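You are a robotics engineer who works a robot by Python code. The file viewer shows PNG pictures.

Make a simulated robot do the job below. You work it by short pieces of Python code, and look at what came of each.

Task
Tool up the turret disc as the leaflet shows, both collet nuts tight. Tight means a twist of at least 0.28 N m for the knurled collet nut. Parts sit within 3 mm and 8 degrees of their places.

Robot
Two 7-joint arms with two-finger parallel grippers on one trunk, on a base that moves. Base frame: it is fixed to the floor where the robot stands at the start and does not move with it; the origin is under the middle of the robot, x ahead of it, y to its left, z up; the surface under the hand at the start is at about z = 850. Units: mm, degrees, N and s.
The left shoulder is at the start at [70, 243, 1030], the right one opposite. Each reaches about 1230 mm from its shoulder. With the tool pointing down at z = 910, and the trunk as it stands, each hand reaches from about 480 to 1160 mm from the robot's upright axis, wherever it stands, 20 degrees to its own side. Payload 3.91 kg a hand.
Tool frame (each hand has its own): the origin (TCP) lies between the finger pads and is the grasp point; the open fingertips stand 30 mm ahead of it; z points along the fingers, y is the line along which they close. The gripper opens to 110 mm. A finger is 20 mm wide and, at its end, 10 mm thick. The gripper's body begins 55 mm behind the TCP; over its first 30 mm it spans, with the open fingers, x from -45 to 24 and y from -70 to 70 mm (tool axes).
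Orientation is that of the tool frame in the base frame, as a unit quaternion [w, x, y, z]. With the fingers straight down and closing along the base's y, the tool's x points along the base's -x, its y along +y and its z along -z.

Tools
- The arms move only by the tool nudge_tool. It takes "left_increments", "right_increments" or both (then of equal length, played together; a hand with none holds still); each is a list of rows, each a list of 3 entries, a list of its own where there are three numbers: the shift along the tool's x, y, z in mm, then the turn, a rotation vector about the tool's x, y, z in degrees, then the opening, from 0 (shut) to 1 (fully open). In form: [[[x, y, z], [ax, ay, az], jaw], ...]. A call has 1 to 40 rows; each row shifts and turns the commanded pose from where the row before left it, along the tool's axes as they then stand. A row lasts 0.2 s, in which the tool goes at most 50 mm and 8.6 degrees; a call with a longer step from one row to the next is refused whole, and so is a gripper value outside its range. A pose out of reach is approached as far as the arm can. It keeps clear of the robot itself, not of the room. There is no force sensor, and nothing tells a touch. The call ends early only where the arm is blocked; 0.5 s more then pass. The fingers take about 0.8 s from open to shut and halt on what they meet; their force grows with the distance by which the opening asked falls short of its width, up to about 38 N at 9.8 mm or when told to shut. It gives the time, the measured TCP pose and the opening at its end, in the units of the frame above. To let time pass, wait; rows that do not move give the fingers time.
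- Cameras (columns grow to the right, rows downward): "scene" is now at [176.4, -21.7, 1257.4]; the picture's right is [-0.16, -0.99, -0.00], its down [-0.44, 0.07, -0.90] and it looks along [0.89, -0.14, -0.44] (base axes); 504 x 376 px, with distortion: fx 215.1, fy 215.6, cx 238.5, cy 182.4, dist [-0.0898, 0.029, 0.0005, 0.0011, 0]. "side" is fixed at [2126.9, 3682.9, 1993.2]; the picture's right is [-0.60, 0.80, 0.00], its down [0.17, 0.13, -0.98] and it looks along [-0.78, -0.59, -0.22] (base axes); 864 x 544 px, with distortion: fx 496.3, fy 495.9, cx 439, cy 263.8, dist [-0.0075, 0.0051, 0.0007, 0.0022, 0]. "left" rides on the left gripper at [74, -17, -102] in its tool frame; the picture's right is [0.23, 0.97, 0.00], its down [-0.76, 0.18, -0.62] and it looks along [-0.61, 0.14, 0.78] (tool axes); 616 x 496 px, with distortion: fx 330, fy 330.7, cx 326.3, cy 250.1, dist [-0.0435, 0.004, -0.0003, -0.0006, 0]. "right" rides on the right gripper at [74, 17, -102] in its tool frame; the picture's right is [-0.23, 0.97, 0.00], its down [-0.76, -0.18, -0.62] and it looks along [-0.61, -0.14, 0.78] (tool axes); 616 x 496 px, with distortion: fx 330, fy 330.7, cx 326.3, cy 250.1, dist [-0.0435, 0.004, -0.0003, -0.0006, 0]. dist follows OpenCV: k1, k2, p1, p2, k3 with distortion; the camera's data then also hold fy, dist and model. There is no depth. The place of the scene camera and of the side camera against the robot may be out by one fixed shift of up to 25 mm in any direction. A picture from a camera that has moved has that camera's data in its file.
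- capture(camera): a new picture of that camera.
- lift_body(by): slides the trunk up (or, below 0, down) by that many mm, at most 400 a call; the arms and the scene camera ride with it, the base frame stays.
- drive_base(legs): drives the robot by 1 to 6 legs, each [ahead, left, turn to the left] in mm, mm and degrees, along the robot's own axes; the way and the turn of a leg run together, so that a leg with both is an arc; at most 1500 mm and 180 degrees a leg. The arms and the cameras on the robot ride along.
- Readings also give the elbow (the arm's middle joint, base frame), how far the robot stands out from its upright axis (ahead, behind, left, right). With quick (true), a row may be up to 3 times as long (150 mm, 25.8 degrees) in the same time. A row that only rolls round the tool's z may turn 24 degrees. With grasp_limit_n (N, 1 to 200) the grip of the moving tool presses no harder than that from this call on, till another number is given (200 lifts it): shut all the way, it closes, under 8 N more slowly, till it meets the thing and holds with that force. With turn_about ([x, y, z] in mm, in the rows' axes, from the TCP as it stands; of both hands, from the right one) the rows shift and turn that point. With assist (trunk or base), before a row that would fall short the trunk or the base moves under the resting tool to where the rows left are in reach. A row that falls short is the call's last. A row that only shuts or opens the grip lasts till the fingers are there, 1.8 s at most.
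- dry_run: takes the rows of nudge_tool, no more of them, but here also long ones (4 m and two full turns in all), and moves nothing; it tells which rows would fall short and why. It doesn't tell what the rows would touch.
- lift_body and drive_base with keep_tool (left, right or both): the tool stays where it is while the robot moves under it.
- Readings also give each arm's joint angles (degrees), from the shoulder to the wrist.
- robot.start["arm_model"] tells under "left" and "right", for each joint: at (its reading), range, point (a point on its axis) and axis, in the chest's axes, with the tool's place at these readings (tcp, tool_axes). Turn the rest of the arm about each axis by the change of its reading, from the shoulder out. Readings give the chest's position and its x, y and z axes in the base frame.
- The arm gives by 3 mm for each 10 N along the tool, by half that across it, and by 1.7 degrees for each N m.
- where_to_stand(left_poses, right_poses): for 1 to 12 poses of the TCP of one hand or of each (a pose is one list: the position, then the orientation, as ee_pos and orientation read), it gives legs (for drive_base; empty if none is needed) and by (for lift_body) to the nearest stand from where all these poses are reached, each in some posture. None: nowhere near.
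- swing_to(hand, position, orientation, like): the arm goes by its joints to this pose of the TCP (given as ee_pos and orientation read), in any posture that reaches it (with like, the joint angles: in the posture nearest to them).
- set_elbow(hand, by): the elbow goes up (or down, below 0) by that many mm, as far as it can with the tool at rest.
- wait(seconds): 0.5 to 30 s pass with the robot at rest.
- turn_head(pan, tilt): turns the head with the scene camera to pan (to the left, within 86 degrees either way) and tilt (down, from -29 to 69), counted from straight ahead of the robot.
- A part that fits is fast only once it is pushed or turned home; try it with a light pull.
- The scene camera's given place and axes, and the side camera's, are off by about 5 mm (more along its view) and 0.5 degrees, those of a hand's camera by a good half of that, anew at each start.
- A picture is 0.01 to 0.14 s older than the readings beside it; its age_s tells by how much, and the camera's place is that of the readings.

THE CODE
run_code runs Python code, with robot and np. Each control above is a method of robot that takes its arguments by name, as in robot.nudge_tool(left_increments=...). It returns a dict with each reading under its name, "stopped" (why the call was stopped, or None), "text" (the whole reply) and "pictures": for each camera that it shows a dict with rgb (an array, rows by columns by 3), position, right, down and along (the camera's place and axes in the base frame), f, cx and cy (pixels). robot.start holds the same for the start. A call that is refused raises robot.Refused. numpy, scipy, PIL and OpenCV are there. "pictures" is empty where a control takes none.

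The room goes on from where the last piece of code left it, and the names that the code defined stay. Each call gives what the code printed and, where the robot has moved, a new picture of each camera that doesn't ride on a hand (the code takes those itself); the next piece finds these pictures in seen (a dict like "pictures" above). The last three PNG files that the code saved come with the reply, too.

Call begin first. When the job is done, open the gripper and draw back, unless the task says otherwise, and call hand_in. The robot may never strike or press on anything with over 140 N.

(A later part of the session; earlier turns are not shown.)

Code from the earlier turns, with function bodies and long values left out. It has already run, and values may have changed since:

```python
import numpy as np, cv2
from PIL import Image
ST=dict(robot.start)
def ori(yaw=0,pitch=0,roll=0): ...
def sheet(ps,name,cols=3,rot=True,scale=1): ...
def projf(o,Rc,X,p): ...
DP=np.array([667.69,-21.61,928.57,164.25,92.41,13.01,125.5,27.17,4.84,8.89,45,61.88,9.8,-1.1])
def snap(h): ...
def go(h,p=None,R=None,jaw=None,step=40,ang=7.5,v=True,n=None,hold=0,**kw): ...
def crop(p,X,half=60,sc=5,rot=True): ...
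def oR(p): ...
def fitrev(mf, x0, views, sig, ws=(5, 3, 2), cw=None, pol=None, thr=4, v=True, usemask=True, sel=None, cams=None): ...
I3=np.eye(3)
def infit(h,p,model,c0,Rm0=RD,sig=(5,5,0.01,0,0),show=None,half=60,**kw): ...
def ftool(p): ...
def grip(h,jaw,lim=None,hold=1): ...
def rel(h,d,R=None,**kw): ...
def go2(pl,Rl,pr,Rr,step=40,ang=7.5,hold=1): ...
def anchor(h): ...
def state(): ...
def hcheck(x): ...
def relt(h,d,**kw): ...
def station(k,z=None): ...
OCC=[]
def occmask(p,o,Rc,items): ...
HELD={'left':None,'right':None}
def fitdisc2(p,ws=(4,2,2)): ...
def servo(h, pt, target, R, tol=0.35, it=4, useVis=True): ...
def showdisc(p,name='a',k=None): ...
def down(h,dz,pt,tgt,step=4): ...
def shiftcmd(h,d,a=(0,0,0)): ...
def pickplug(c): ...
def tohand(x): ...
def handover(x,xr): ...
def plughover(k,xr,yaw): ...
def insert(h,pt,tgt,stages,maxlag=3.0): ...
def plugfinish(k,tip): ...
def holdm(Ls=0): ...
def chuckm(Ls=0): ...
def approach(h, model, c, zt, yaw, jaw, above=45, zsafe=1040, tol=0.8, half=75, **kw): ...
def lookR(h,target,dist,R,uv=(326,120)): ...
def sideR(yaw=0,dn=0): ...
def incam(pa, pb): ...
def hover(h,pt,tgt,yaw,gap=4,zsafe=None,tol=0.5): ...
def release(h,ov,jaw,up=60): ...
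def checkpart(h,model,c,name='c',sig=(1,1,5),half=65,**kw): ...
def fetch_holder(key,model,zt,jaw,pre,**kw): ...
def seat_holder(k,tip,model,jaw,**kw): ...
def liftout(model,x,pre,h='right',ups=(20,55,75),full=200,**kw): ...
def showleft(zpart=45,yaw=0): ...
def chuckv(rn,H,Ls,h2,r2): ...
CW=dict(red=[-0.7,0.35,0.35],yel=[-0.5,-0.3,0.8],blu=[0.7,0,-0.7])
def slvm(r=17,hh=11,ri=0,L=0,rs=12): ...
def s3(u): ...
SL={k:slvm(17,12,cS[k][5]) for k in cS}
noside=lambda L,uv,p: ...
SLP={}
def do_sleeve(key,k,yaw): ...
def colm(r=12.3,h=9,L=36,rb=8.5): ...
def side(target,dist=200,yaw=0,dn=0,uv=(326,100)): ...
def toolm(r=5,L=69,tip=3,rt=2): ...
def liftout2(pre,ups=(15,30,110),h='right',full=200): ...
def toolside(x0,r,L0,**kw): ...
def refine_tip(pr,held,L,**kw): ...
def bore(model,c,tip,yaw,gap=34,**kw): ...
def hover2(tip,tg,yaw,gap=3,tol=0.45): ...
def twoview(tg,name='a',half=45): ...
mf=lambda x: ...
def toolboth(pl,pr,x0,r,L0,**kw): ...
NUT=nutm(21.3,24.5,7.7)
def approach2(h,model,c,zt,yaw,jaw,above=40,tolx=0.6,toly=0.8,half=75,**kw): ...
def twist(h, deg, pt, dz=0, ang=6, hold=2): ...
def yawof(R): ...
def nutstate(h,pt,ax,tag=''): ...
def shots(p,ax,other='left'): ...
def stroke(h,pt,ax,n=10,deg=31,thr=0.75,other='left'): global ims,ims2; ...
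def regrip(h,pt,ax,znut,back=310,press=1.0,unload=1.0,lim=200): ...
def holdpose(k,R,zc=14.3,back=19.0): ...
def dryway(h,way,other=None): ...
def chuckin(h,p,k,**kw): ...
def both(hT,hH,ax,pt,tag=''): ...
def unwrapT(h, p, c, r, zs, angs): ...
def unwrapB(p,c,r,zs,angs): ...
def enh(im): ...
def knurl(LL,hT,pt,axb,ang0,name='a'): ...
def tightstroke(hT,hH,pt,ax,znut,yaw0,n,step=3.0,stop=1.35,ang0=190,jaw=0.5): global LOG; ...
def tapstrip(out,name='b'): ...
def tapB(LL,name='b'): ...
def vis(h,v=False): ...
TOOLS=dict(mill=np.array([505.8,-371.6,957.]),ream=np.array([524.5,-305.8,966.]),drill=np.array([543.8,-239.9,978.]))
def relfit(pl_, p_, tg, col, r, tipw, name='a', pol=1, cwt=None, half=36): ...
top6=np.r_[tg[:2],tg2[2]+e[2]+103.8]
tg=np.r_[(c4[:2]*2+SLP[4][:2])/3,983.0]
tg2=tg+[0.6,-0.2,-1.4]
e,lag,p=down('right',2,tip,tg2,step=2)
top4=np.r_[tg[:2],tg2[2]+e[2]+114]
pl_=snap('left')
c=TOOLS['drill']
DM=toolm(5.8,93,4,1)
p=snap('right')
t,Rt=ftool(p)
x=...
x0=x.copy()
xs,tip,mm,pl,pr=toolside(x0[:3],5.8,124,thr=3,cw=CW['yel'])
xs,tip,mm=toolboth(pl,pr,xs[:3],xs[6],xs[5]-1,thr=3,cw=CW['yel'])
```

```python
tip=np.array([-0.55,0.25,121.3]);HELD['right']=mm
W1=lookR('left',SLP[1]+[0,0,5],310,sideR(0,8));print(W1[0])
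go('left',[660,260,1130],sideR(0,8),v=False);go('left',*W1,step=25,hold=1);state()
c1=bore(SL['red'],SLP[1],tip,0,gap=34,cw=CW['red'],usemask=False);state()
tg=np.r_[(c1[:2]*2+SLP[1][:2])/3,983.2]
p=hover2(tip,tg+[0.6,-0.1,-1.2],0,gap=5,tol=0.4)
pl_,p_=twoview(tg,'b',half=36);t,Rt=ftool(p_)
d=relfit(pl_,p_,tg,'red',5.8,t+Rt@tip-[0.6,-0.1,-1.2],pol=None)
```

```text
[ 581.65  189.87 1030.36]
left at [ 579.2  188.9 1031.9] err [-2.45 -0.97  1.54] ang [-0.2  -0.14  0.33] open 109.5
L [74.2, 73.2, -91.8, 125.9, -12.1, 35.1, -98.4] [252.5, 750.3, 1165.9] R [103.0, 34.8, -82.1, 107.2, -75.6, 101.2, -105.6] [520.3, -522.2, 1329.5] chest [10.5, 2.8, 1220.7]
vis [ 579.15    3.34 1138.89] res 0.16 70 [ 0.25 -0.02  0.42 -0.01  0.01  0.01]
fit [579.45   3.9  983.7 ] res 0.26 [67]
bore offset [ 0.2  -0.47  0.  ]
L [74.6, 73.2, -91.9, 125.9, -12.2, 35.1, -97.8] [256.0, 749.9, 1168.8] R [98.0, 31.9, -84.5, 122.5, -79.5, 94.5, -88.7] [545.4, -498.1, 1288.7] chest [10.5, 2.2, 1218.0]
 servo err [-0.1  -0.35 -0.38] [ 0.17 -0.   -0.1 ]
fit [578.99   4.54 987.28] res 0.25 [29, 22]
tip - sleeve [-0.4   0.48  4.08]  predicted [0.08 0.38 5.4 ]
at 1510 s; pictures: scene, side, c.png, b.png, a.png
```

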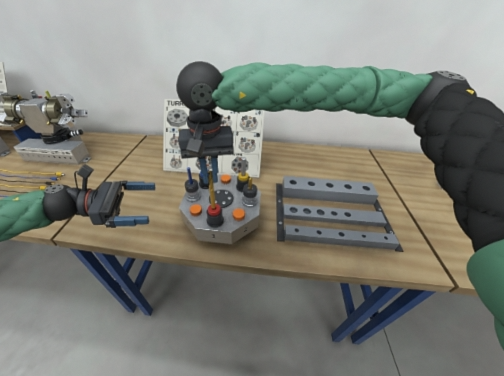

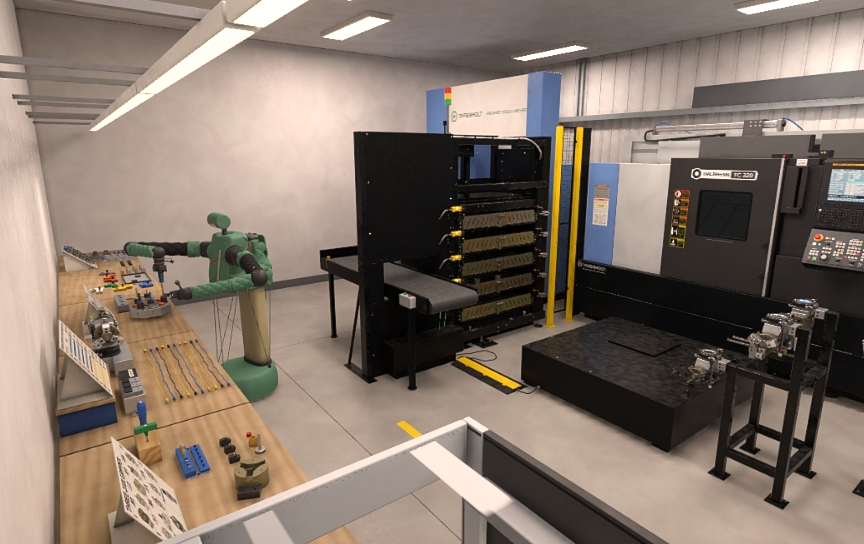

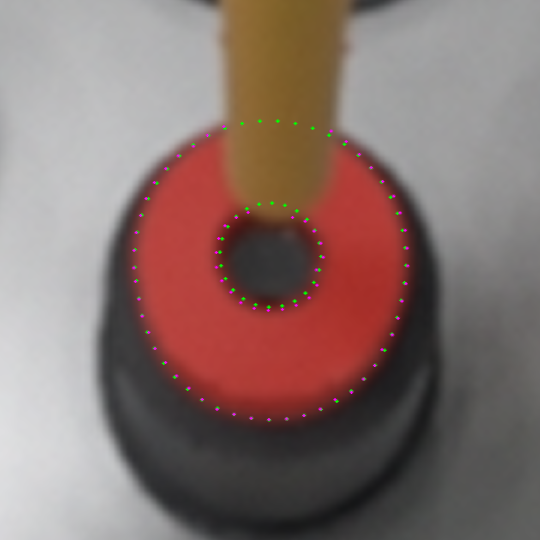

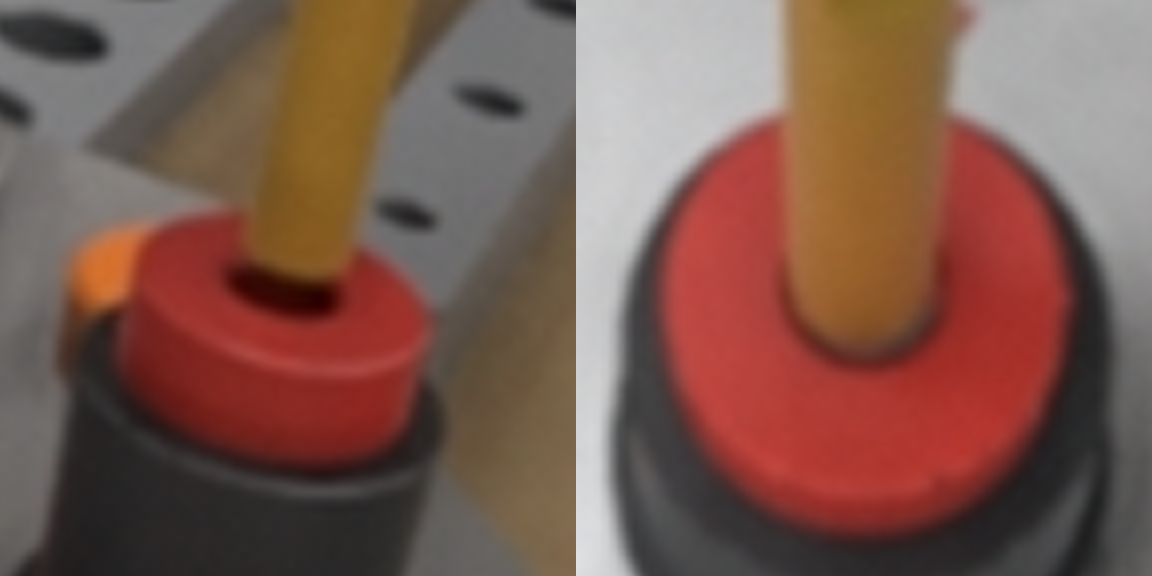

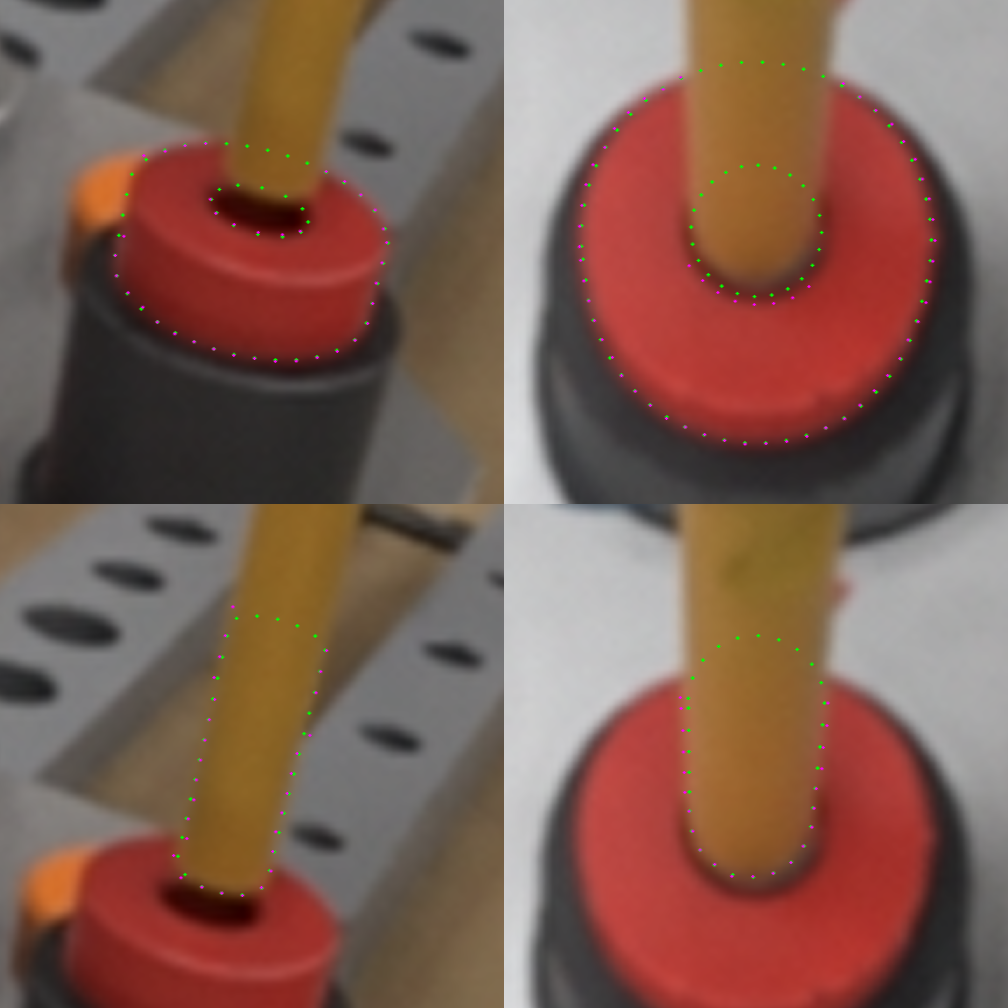

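```python
tg2=tg+[1.08,-0.2,0.1]
p=servo('right',tip,tg2+[0,0,2.5],ori(0),tol=0.3,it=5)
pl_,p_=twoview(tg,'b',half=36)
e,ov,p=insert('right',tip,tg2,[3,3,3,4,6,8,8,6,4,3,3,3,3],maxlag=2.0)
pl_,p_=twoview(tg+[0,0,20],half=50)
```

```text
servo err [ 0.37 -0.45 -1.6 ] [ 0.17 -0.   -0.1 ]
 servo err [-0.73 -0.64  0.27] [ 0.17  0.   -0.1 ]
 servo err [-0.51  0.19 -0.25] [ 0.15 -0.01 -0.07]
 servo err [ 0.4   0.52 -0.04] [ 0.14 -0.04 -0.11]
 servo err [ 0.17 -0.7  -0.41] [ 0.14 -0.04 -0.09]
 servo err [0.41 0.22 0.05] [ 0.15  0.02 -0.08]
down 3 pt-tgt [-0.41 -1.05 -0.4 ] lag [-0.38  0.5   0.31] tilt [-0.18  0.02  0.09] 11.0
down 3 pt-tgt [ 0.33 -0.72 -3.91] lag [ 0.37  0.63 -0.2 ] tilt [-0.09  0.03  0.08] 11.0
down 3 pt-tgt [ 0.28 -0.33 -6.78] lag [ 0.32  1.29 -0.07] tilt [-0.22  0.03  0.1 ] 11.0
down 4 pt-tgt [  0.1   -0.45 -11.1 ] lag [ 0.1   1.02 -0.38] tilt [-0.15  0.01  0.05] 11.0
down 6 pt-tgt [  0.28  -0.37 -16.93] lag [ 0.27  1.12 -0.22] tilt [-0.16  0.    0.09] 11.0
down 8 pt-tgt [  0.23  -0.68 -24.11] lag [0.18 0.91 0.61] tilt [-0.2  -0.02  0.12] 11.0
down 8 pt-tgt [  0.29  -0.31 -31.72] lag [0.23 1.24 1.  ] tilt [-0.18 -0.02  0.08] 11.0
down 6 pt-tgt [ -0.13  -0.68 -37.69] lag [-0.14  0.82  1.03] tilt [-0.16  0.    0.07] 11.0
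down 4 pt-tgt [ -0.21  -1.   -41.98] lag [-0.26  0.33  0.73] tilt [-0.08 -0.01  0.1 ] 11.0
down 3 pt-tgt [ -0.24  -0.93 -44.83] lag [-0.15  0.69  0.88] tilt [-0.22  0.05  0.07] 11.0
down 3 pt-tgt [ -0.33  -0.87 -45.96] lag [-0.45  0.67  2.76] tilt [-0.18 -0.05  0.07] 11.0
contact, overtravel 2.5
at 1523 s; pictures: scene, side, b.png, a.png
```

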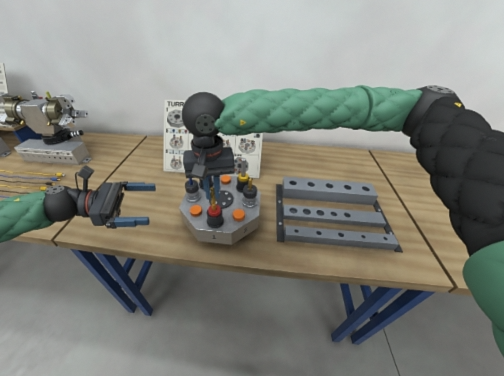

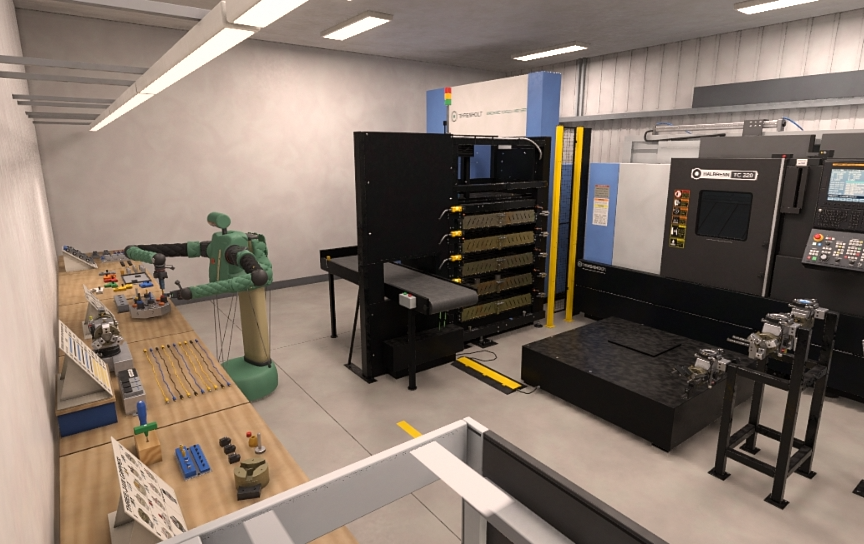

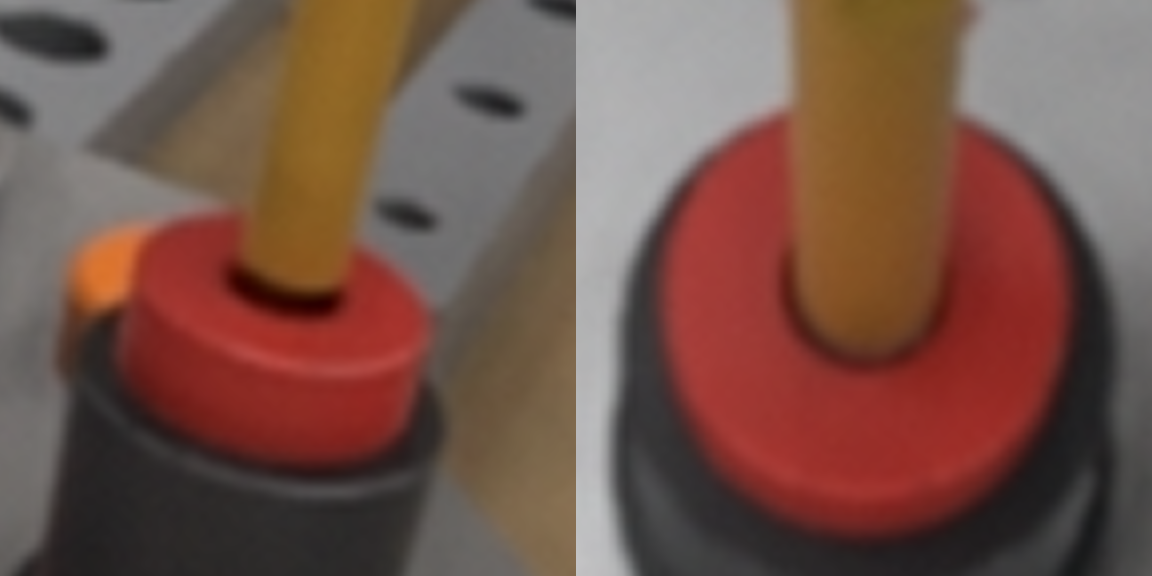

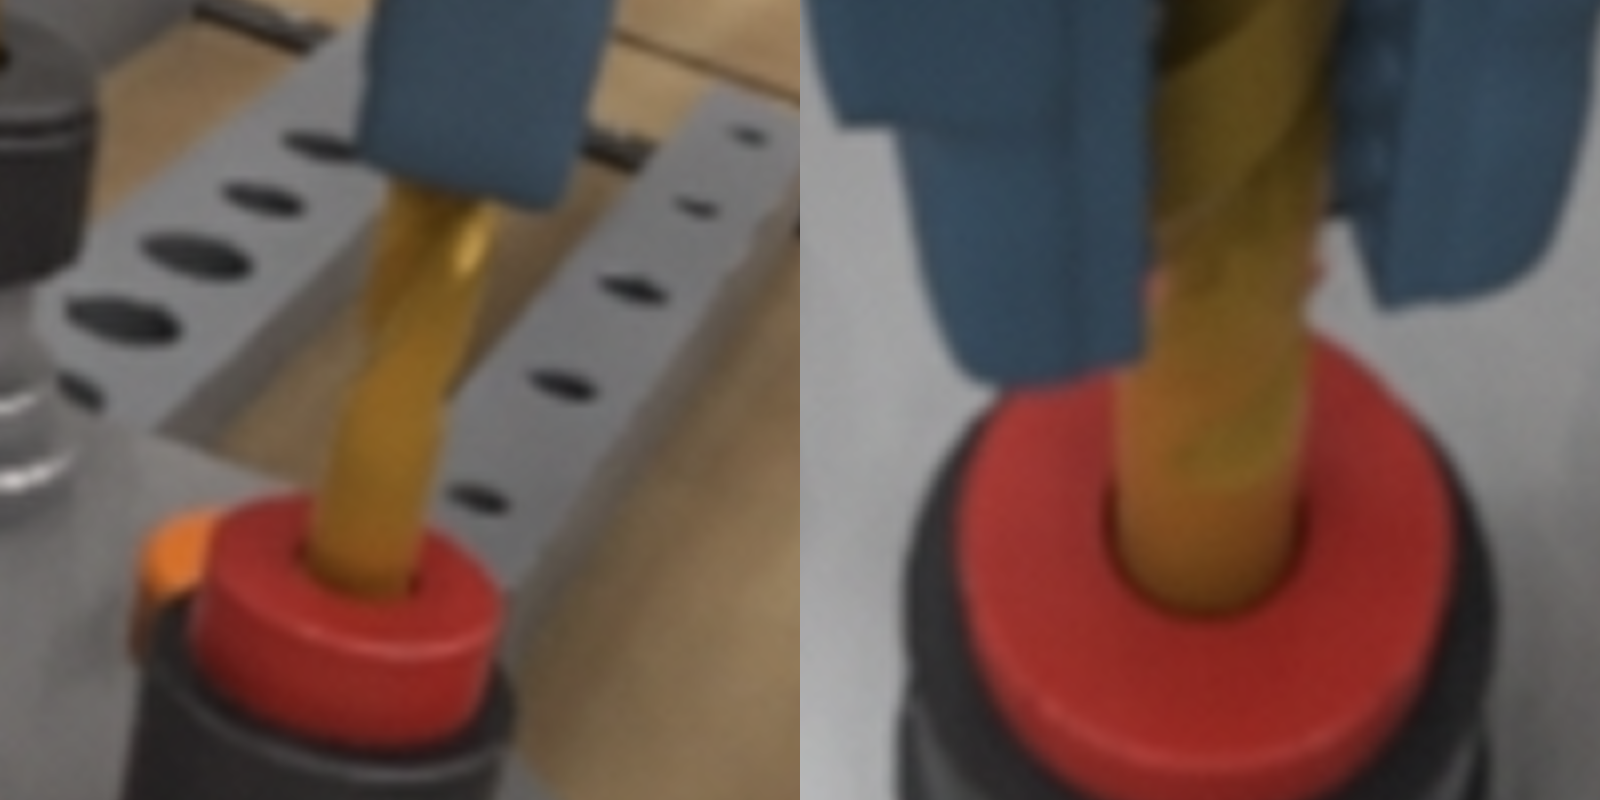

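```python
e,lag,p=down('right',2.5,tip,tg2,step=2)
release('right',lag[2]-0.5,0.33,up=55)
top1=np.r_[tg[:2],tg2[2]+e[2]+122];print(top1)
rel('right',[0,0,100],hold=1,v=False)
OCC.append((toolm(6,118,4,1),top1,I3))
go('right',[600,-22,1215],ori(0),jaw=1.0,hold=2,v=False)
t,Rt,pr=vis('right',True)
sheet([pr],'a',cols=1,scale=2)
go('left',[640,290,1060],sideR(0,0),step=25,hold=2,v=False);state()
pl=snap('left');print(fitdisc2(pl));sheet([pl],'b',cols=1,rot=False,scale=2)
```

```text
down 2.5 pt-tgt [ -0.29  -0.81 -46.02] lag [-0.37  0.86  5.19] tilt [-0.24 -0.03  0.02] 11.0
right opening 36.0 err [-0.23  1.45 -0.08]
[ 579.39    4.06 1059.28]
vis [ 601.02  -19.94 1215.29] res 0.15 152 [ 0.83  0.18 -0.01 -0.02  0.06  0.02]
L [72.1, 76.4, -86.7, 114.7, -0.7, 51.5, -104.9] [227.2, 759.0, 1167.6] R [101.5, 33.7, -79.7, 118.6, -74.0, 99.6, -93.0] [527.0, -511.3, 1316.1] chest [11.2, 3.9, 1215.0]
(np.float64(0.25928926319132606), np.int64(67), array([ 0.5 , -0.98, -0.13,  0.07,  0.03,  0.02]))
at 1530 s; pictures: scene, side, a.png, b.png
```

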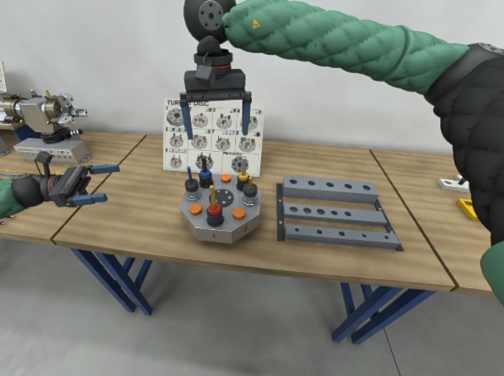

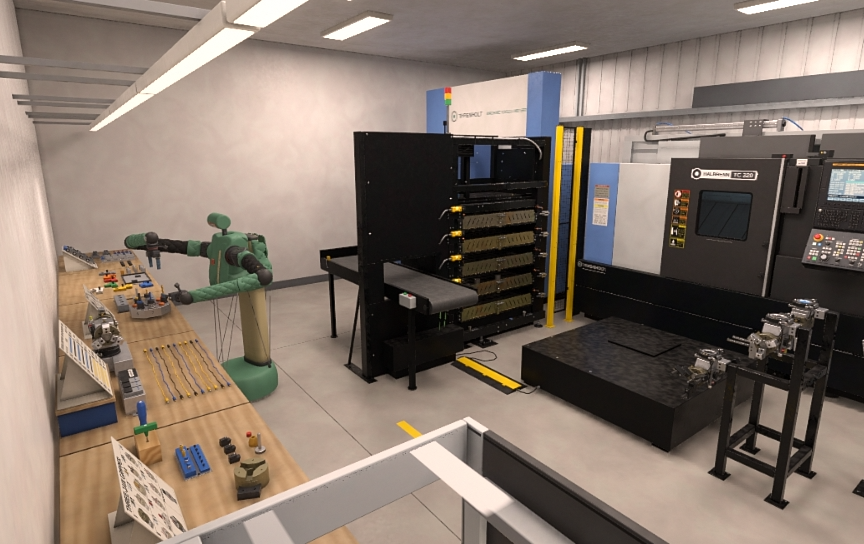

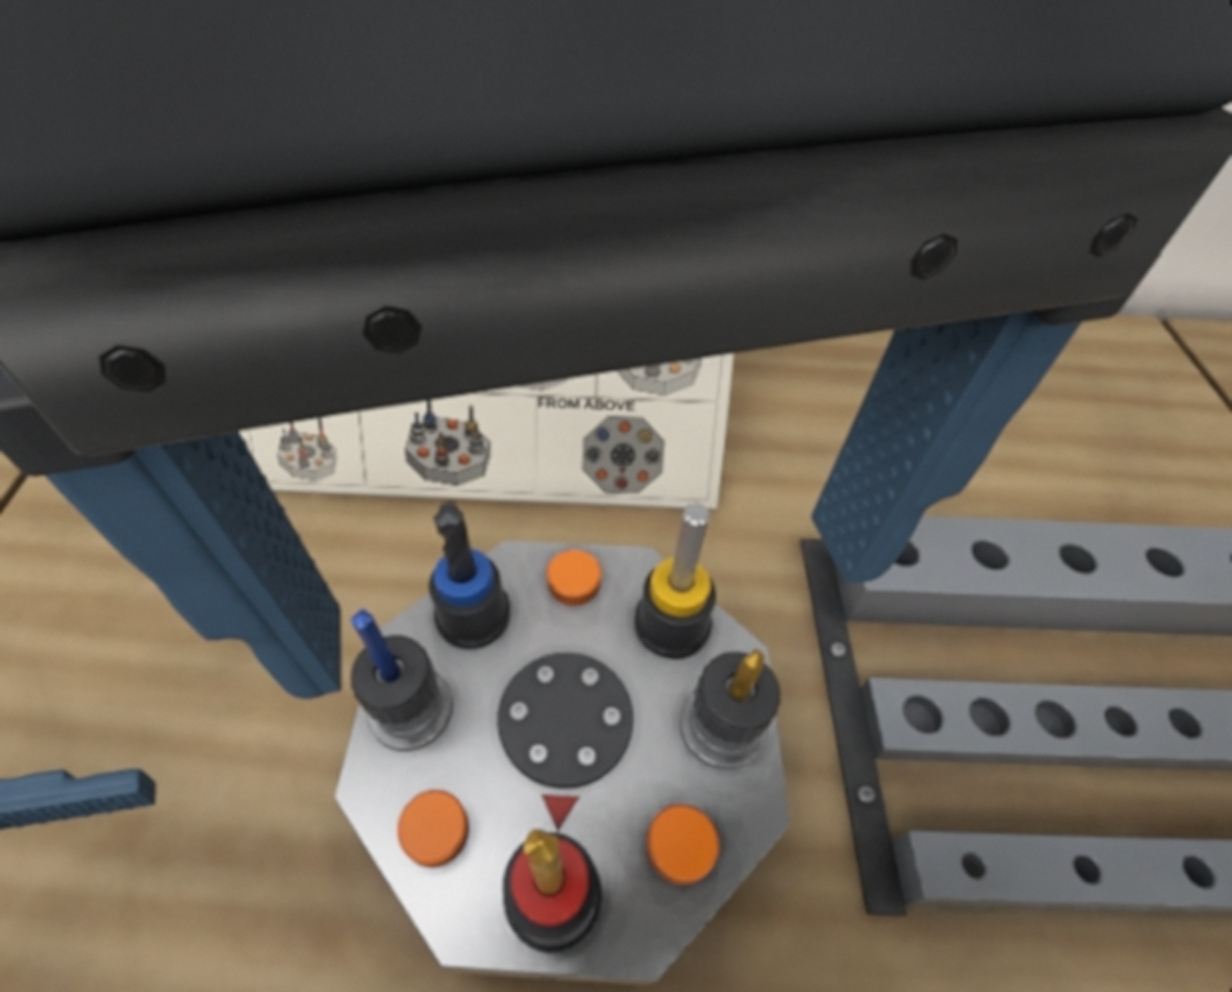

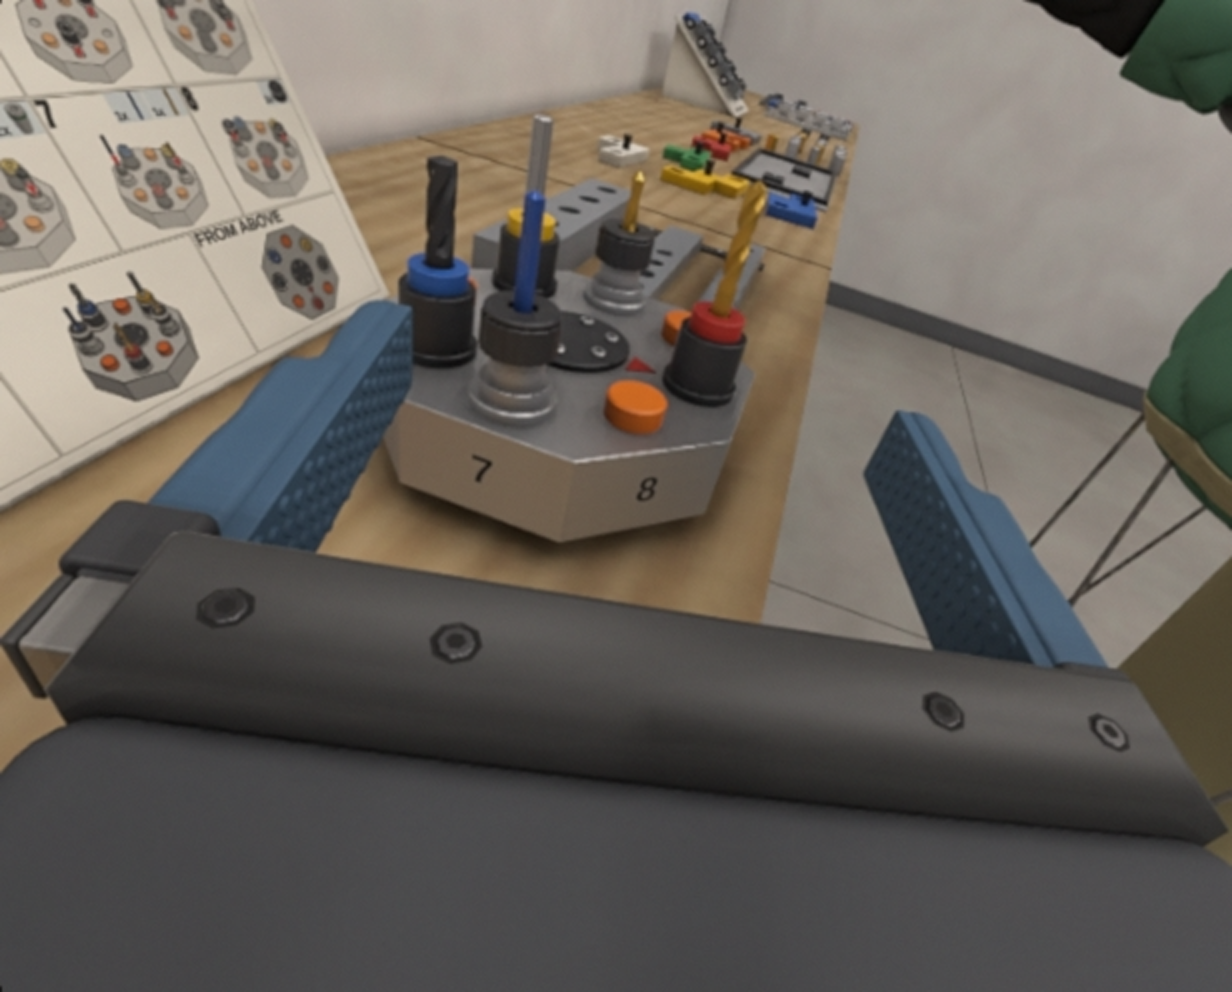

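```python
V=[pr,pl]
go('left',[700,255,1040],sideR(-6,4),step=25,hold=2,v=False);p=snap('left');print(fitdisc2(p)[:2]);V.append(p)
go('left',[700,300,1120],sideR(0,8),v=False)
go('right',[670,-170,1200],ori(50),hold=2,v=False);t,Rt,p=vis('right',True);V.append(p)
go('right',[670,-170,1200],ori(-40),hold=2,v=False)
go('right',[700,-60,1200],ori(-130),hold=2,v=False);t,Rt,p=vis('right',True);V.append(p)
def chk(name,model,c,Rm=I3,**kw):
    mf=lambda x:(model,x[:3],Rm)
    x=fitrev(mf,c,V,[2,2,2],ws=(3,2),v=False,**kw);print('%-10s'%name,np.round(x-c,1),'res %.2f'%fitrev.res,fitrev.n)
    return x
for k,col in ((1,'red'),(4,'yel'),(6,'blu')):
    chk('holder%d'%k,dict(pieces=[[(25,0),(25,8)],[(22.4,8),(22.4,42)]]),station(k,DP[2]),pol=1)
    chk('sleeve%d'%k,dict(pieces=SL[col]['pieces']),station(k,DP[2]+54.5),cw=CW[col],usemask=False)
for k in (2,5,8): chk('plug%d'%k,dict(pieces=[[(17,0),(18,1),(18,14.2),(17,15.2)]]),station(k,DP[2]),cw=[-0.7,0,0.7])
for k in (3,7): chk('nut%d'%k,dict(pieces=NUT['pieces']),station(k,963.2),pol=1)
def ov(p,rot):
    im=cv2.resize(p['rgb'],None,fx=3,fy=3,interpolation=cv2.INTER_CUBIC)
    tops=np.array([np.r_[station(7)[:2],1045.1],np.r_[station(3)[:2],1025.4],top1,top4,top6]);uv=projf(*oR(p),tops,p)
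    for u in uv: cv2.drawMarker(im,tuple(((u+0.5)*3-0.5).round().astype(int).tolist()),(0,255,0),cv2.MARKER_CROSS,9,1)
    c=((projf(*oR(p),np.r_[DP[:2],985],p)+0.5)*3).astype(int);x0=np.clip(c[0]-450,0,im.shape[1]-900);y0=np.clip(c[1]-350,0,im.shape[0]-700)
    im=im[y0:y0+700,x0:x0+900];return im[::-1,::-1] if rot else im
sheet([ov(V[1],0),ov(V[2],0),ov(V[3],1),ov(V[4],1)],'a',cols=2)
```

```text
(np.float64(0.27586906151977064), np.int64(61))
vis [ 670.3  -167.16 1201.65] res 0.17 150 [-0.13  0.04  0.57 -0.02 -0.02 -0.01]
vis [ 699.52  -58.01 1201.52] res 0.13 128 [-0.32  0.32  0.31 -0.03 -0.02 -0.01]
holder1    [0.6 0.2 1.1] res 0.50 [53, 42, 46, 60, 44]
sleeve1    [ 0.6 -0.1  0.3] res 0.17 [40, 23, 26, 40, 35]
holder4    [0.4 0.1 0.8] res 0.46 [37, 32, 38, 49, 51]
sleeve4    [0.3 0.9 0.3] res 0.16 [28, 18, 23, 32, 37]
holder6    [ 0.1 -0.5  1. ] res 0.25 [32, 24, 43, 25, 7]
sleeve6    [-0.4 -0.9  0.1] res 0.17 [28, 28, 30, 27, 0]
plug2      [-0.1 -0.2  1.2] res 0.55 [42, 11, 19, 30, 23]
plug5      [ 0.2  0.2 -0.6] res 0.40 [27, 2, 0, 25, 36]
plug8      [ 0.1 -0.6  1.1] res 0.23 [35, 32, 34, 13, 27]
nut3       [ 0.   0.2 -0.3] res 0.27 [46, 26, 31, 52, 41]
nut7       [ 0.2 -0.3 -0.2] res 0.20 [44, 32, 40, 21, 25]
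at 1541 s; pictures: scene, side, a.png
```

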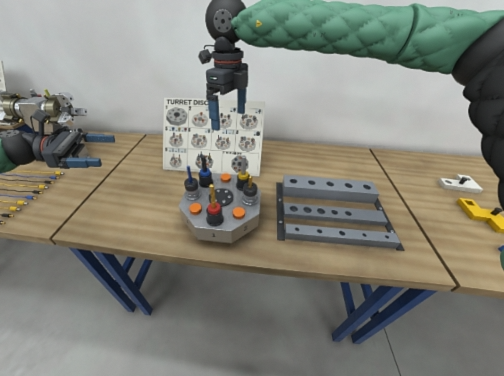

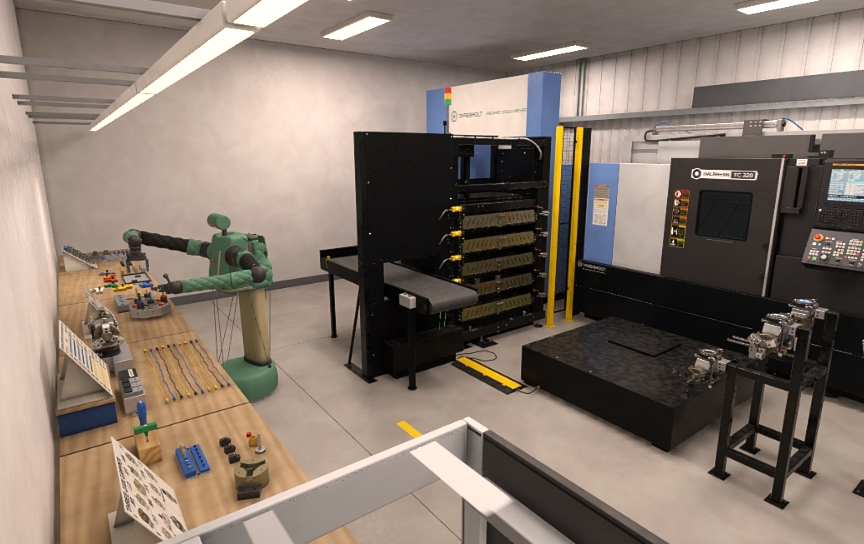

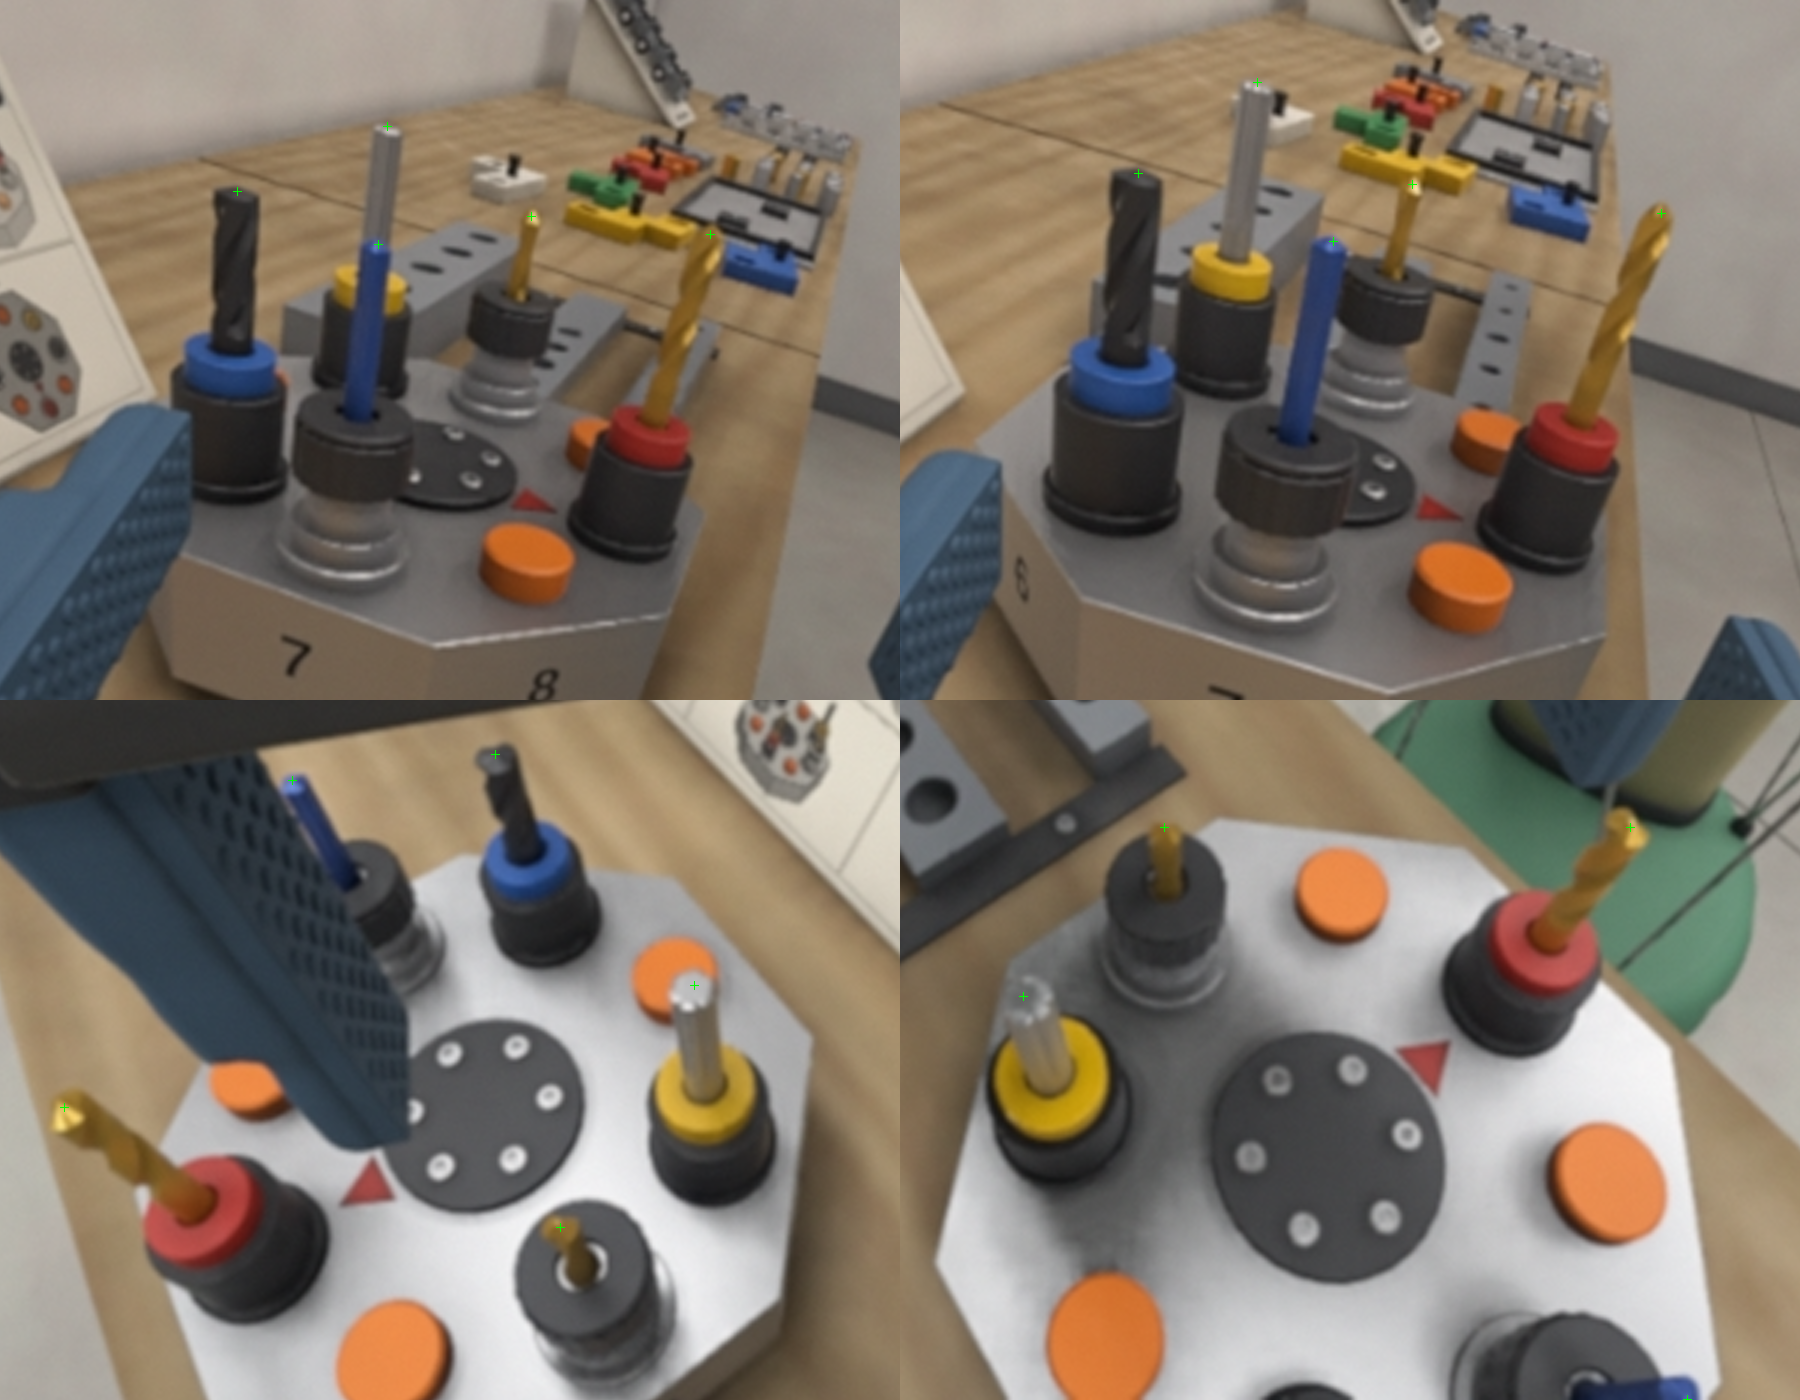

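```python
go('right',[760,-100,1190],ori(-50),v=False)
go('right',[800,-70,1150],ori(0,15),hold=2,v=False);p=snap('right')
sheet([p],'a',cols=1,scale=3)
go('right',[700,-120,1220],ori(0),v=False)
go('right',[560,-330,1200],ori(0),jaw=1.0,hold=1)
go('left',[600,380,1150],sideR(0,8),jaw=1.0,hold=1);state()
```

```text
right at [ 557.8 -328.2 1200.4] err [-2.2  1.8  0.4] ang [-0.11  0.23  0.  ] open 109.8
left at [ 600.1  380.  1148.8] err [ 0.1  0.  -1.2] ang [-0.2  -0.12  0.11] open 109.5
L [81.8, 86.5, -85.5, 115.9, -9.3, 60.2, -89.7] [142.5, 782.0, 1204.1] R [104.9, 69.6, -83.4, 128.5, -73.0, 102.5, -118.9] [284.0, -737.8, 1275.5] chest [7.5, 0.9, 1214.8]
at 1550 s; pictures: scene, side, a.png
```

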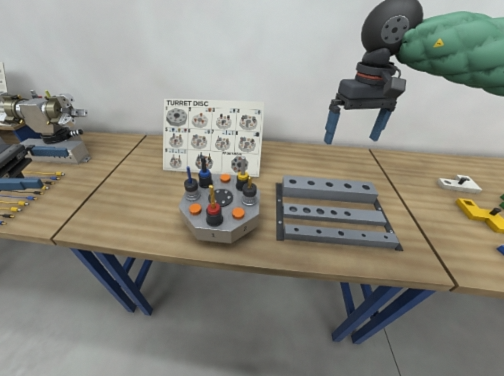

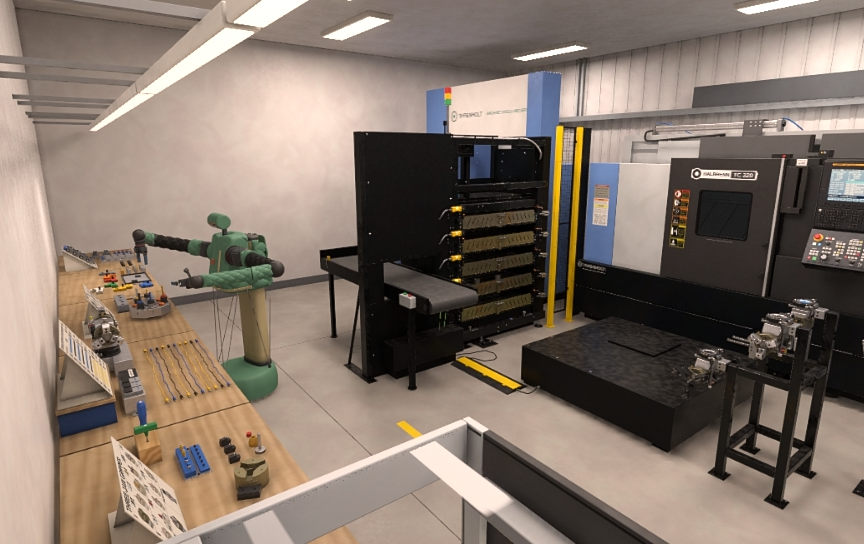

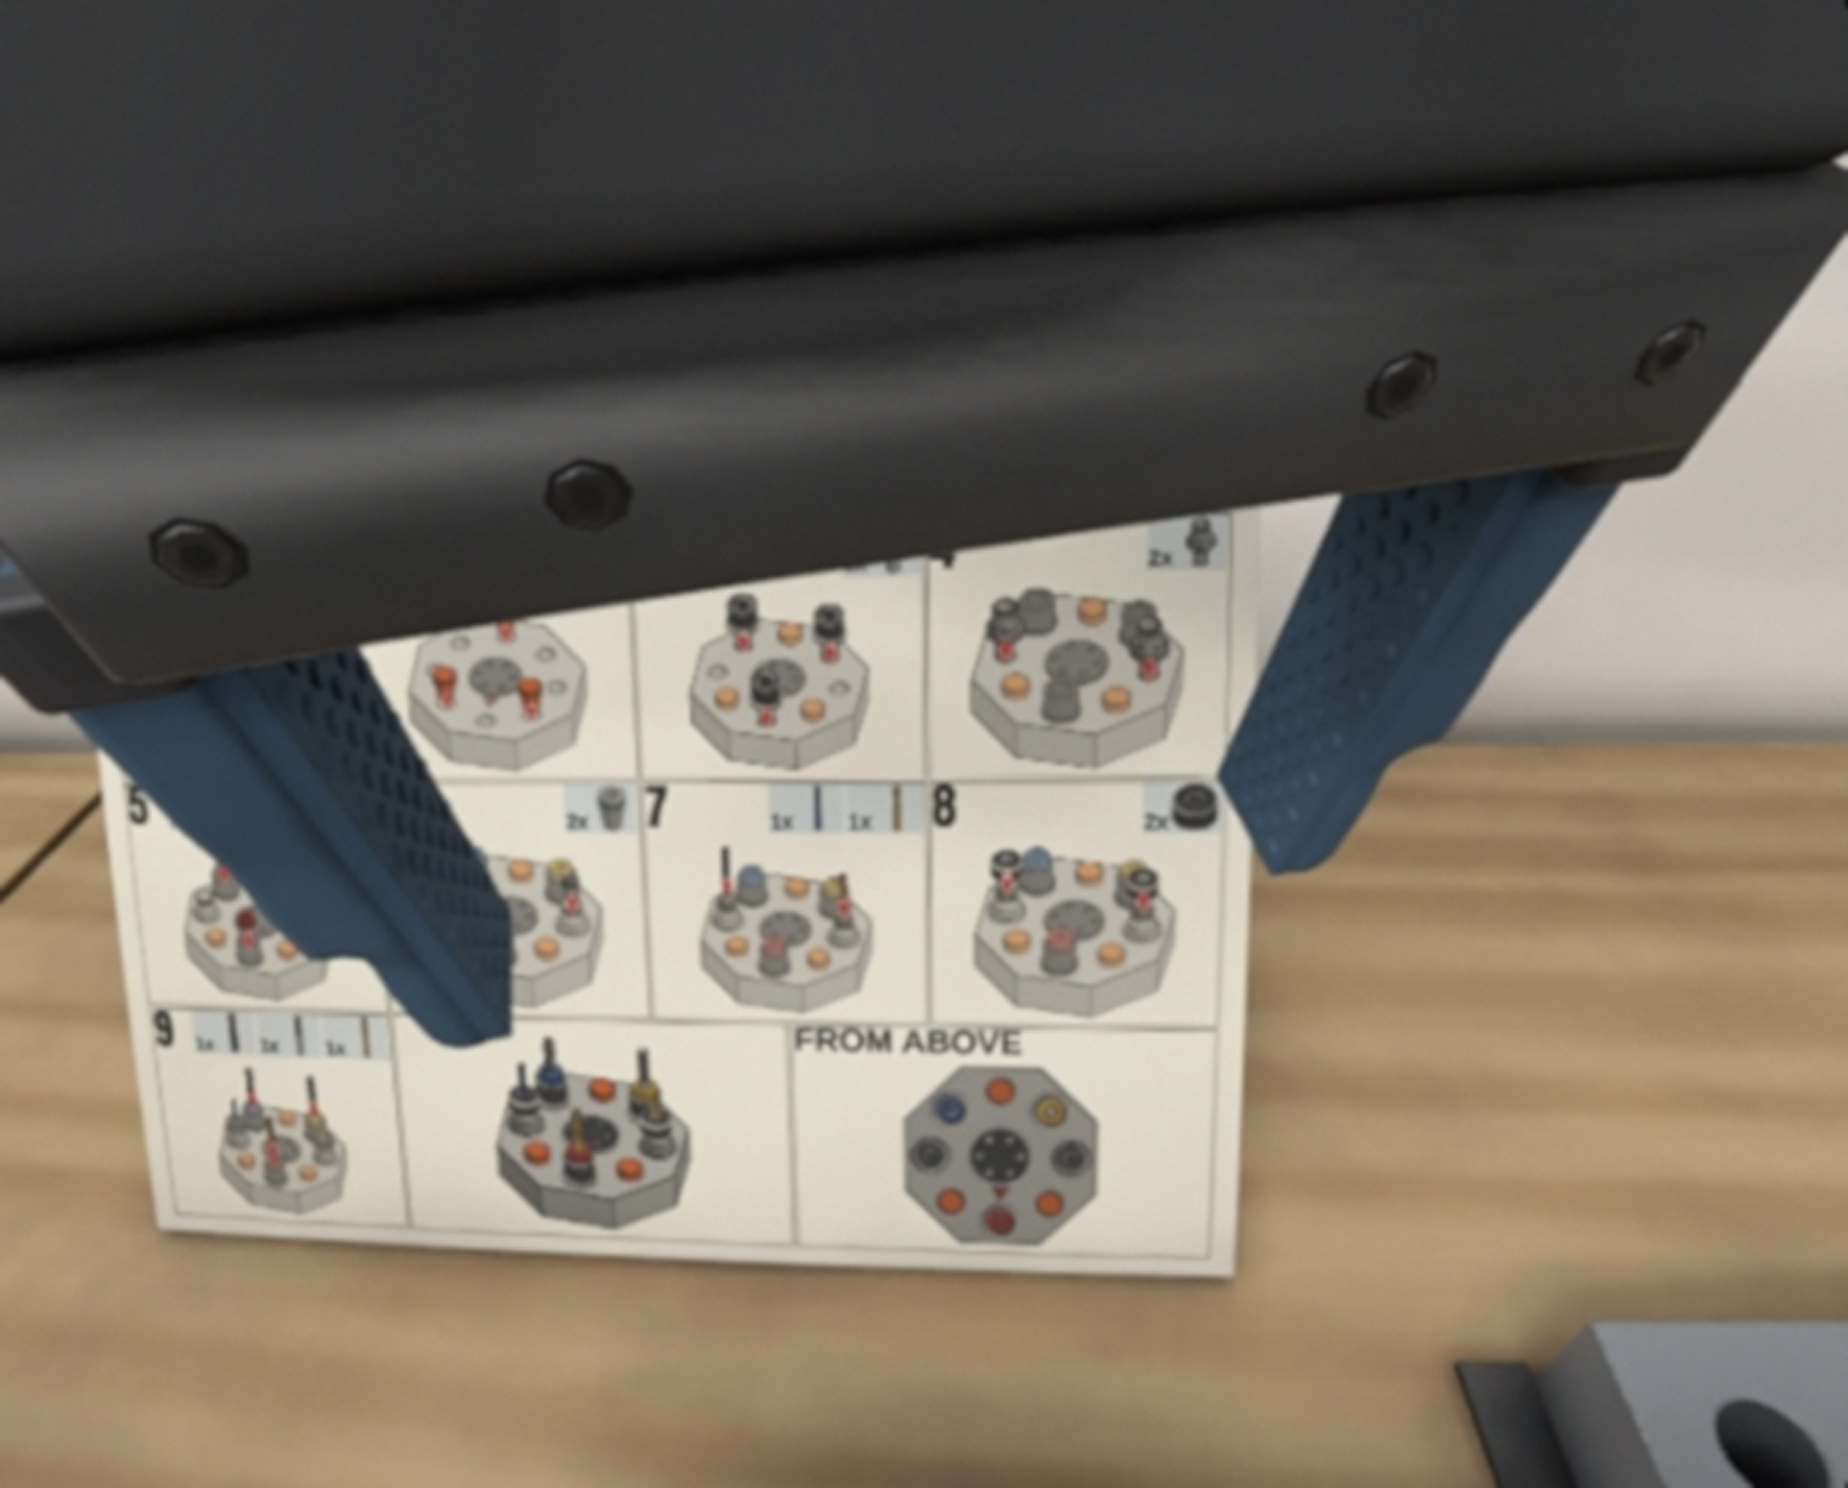

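Request:
hand_in()

```text
Handed in.
```

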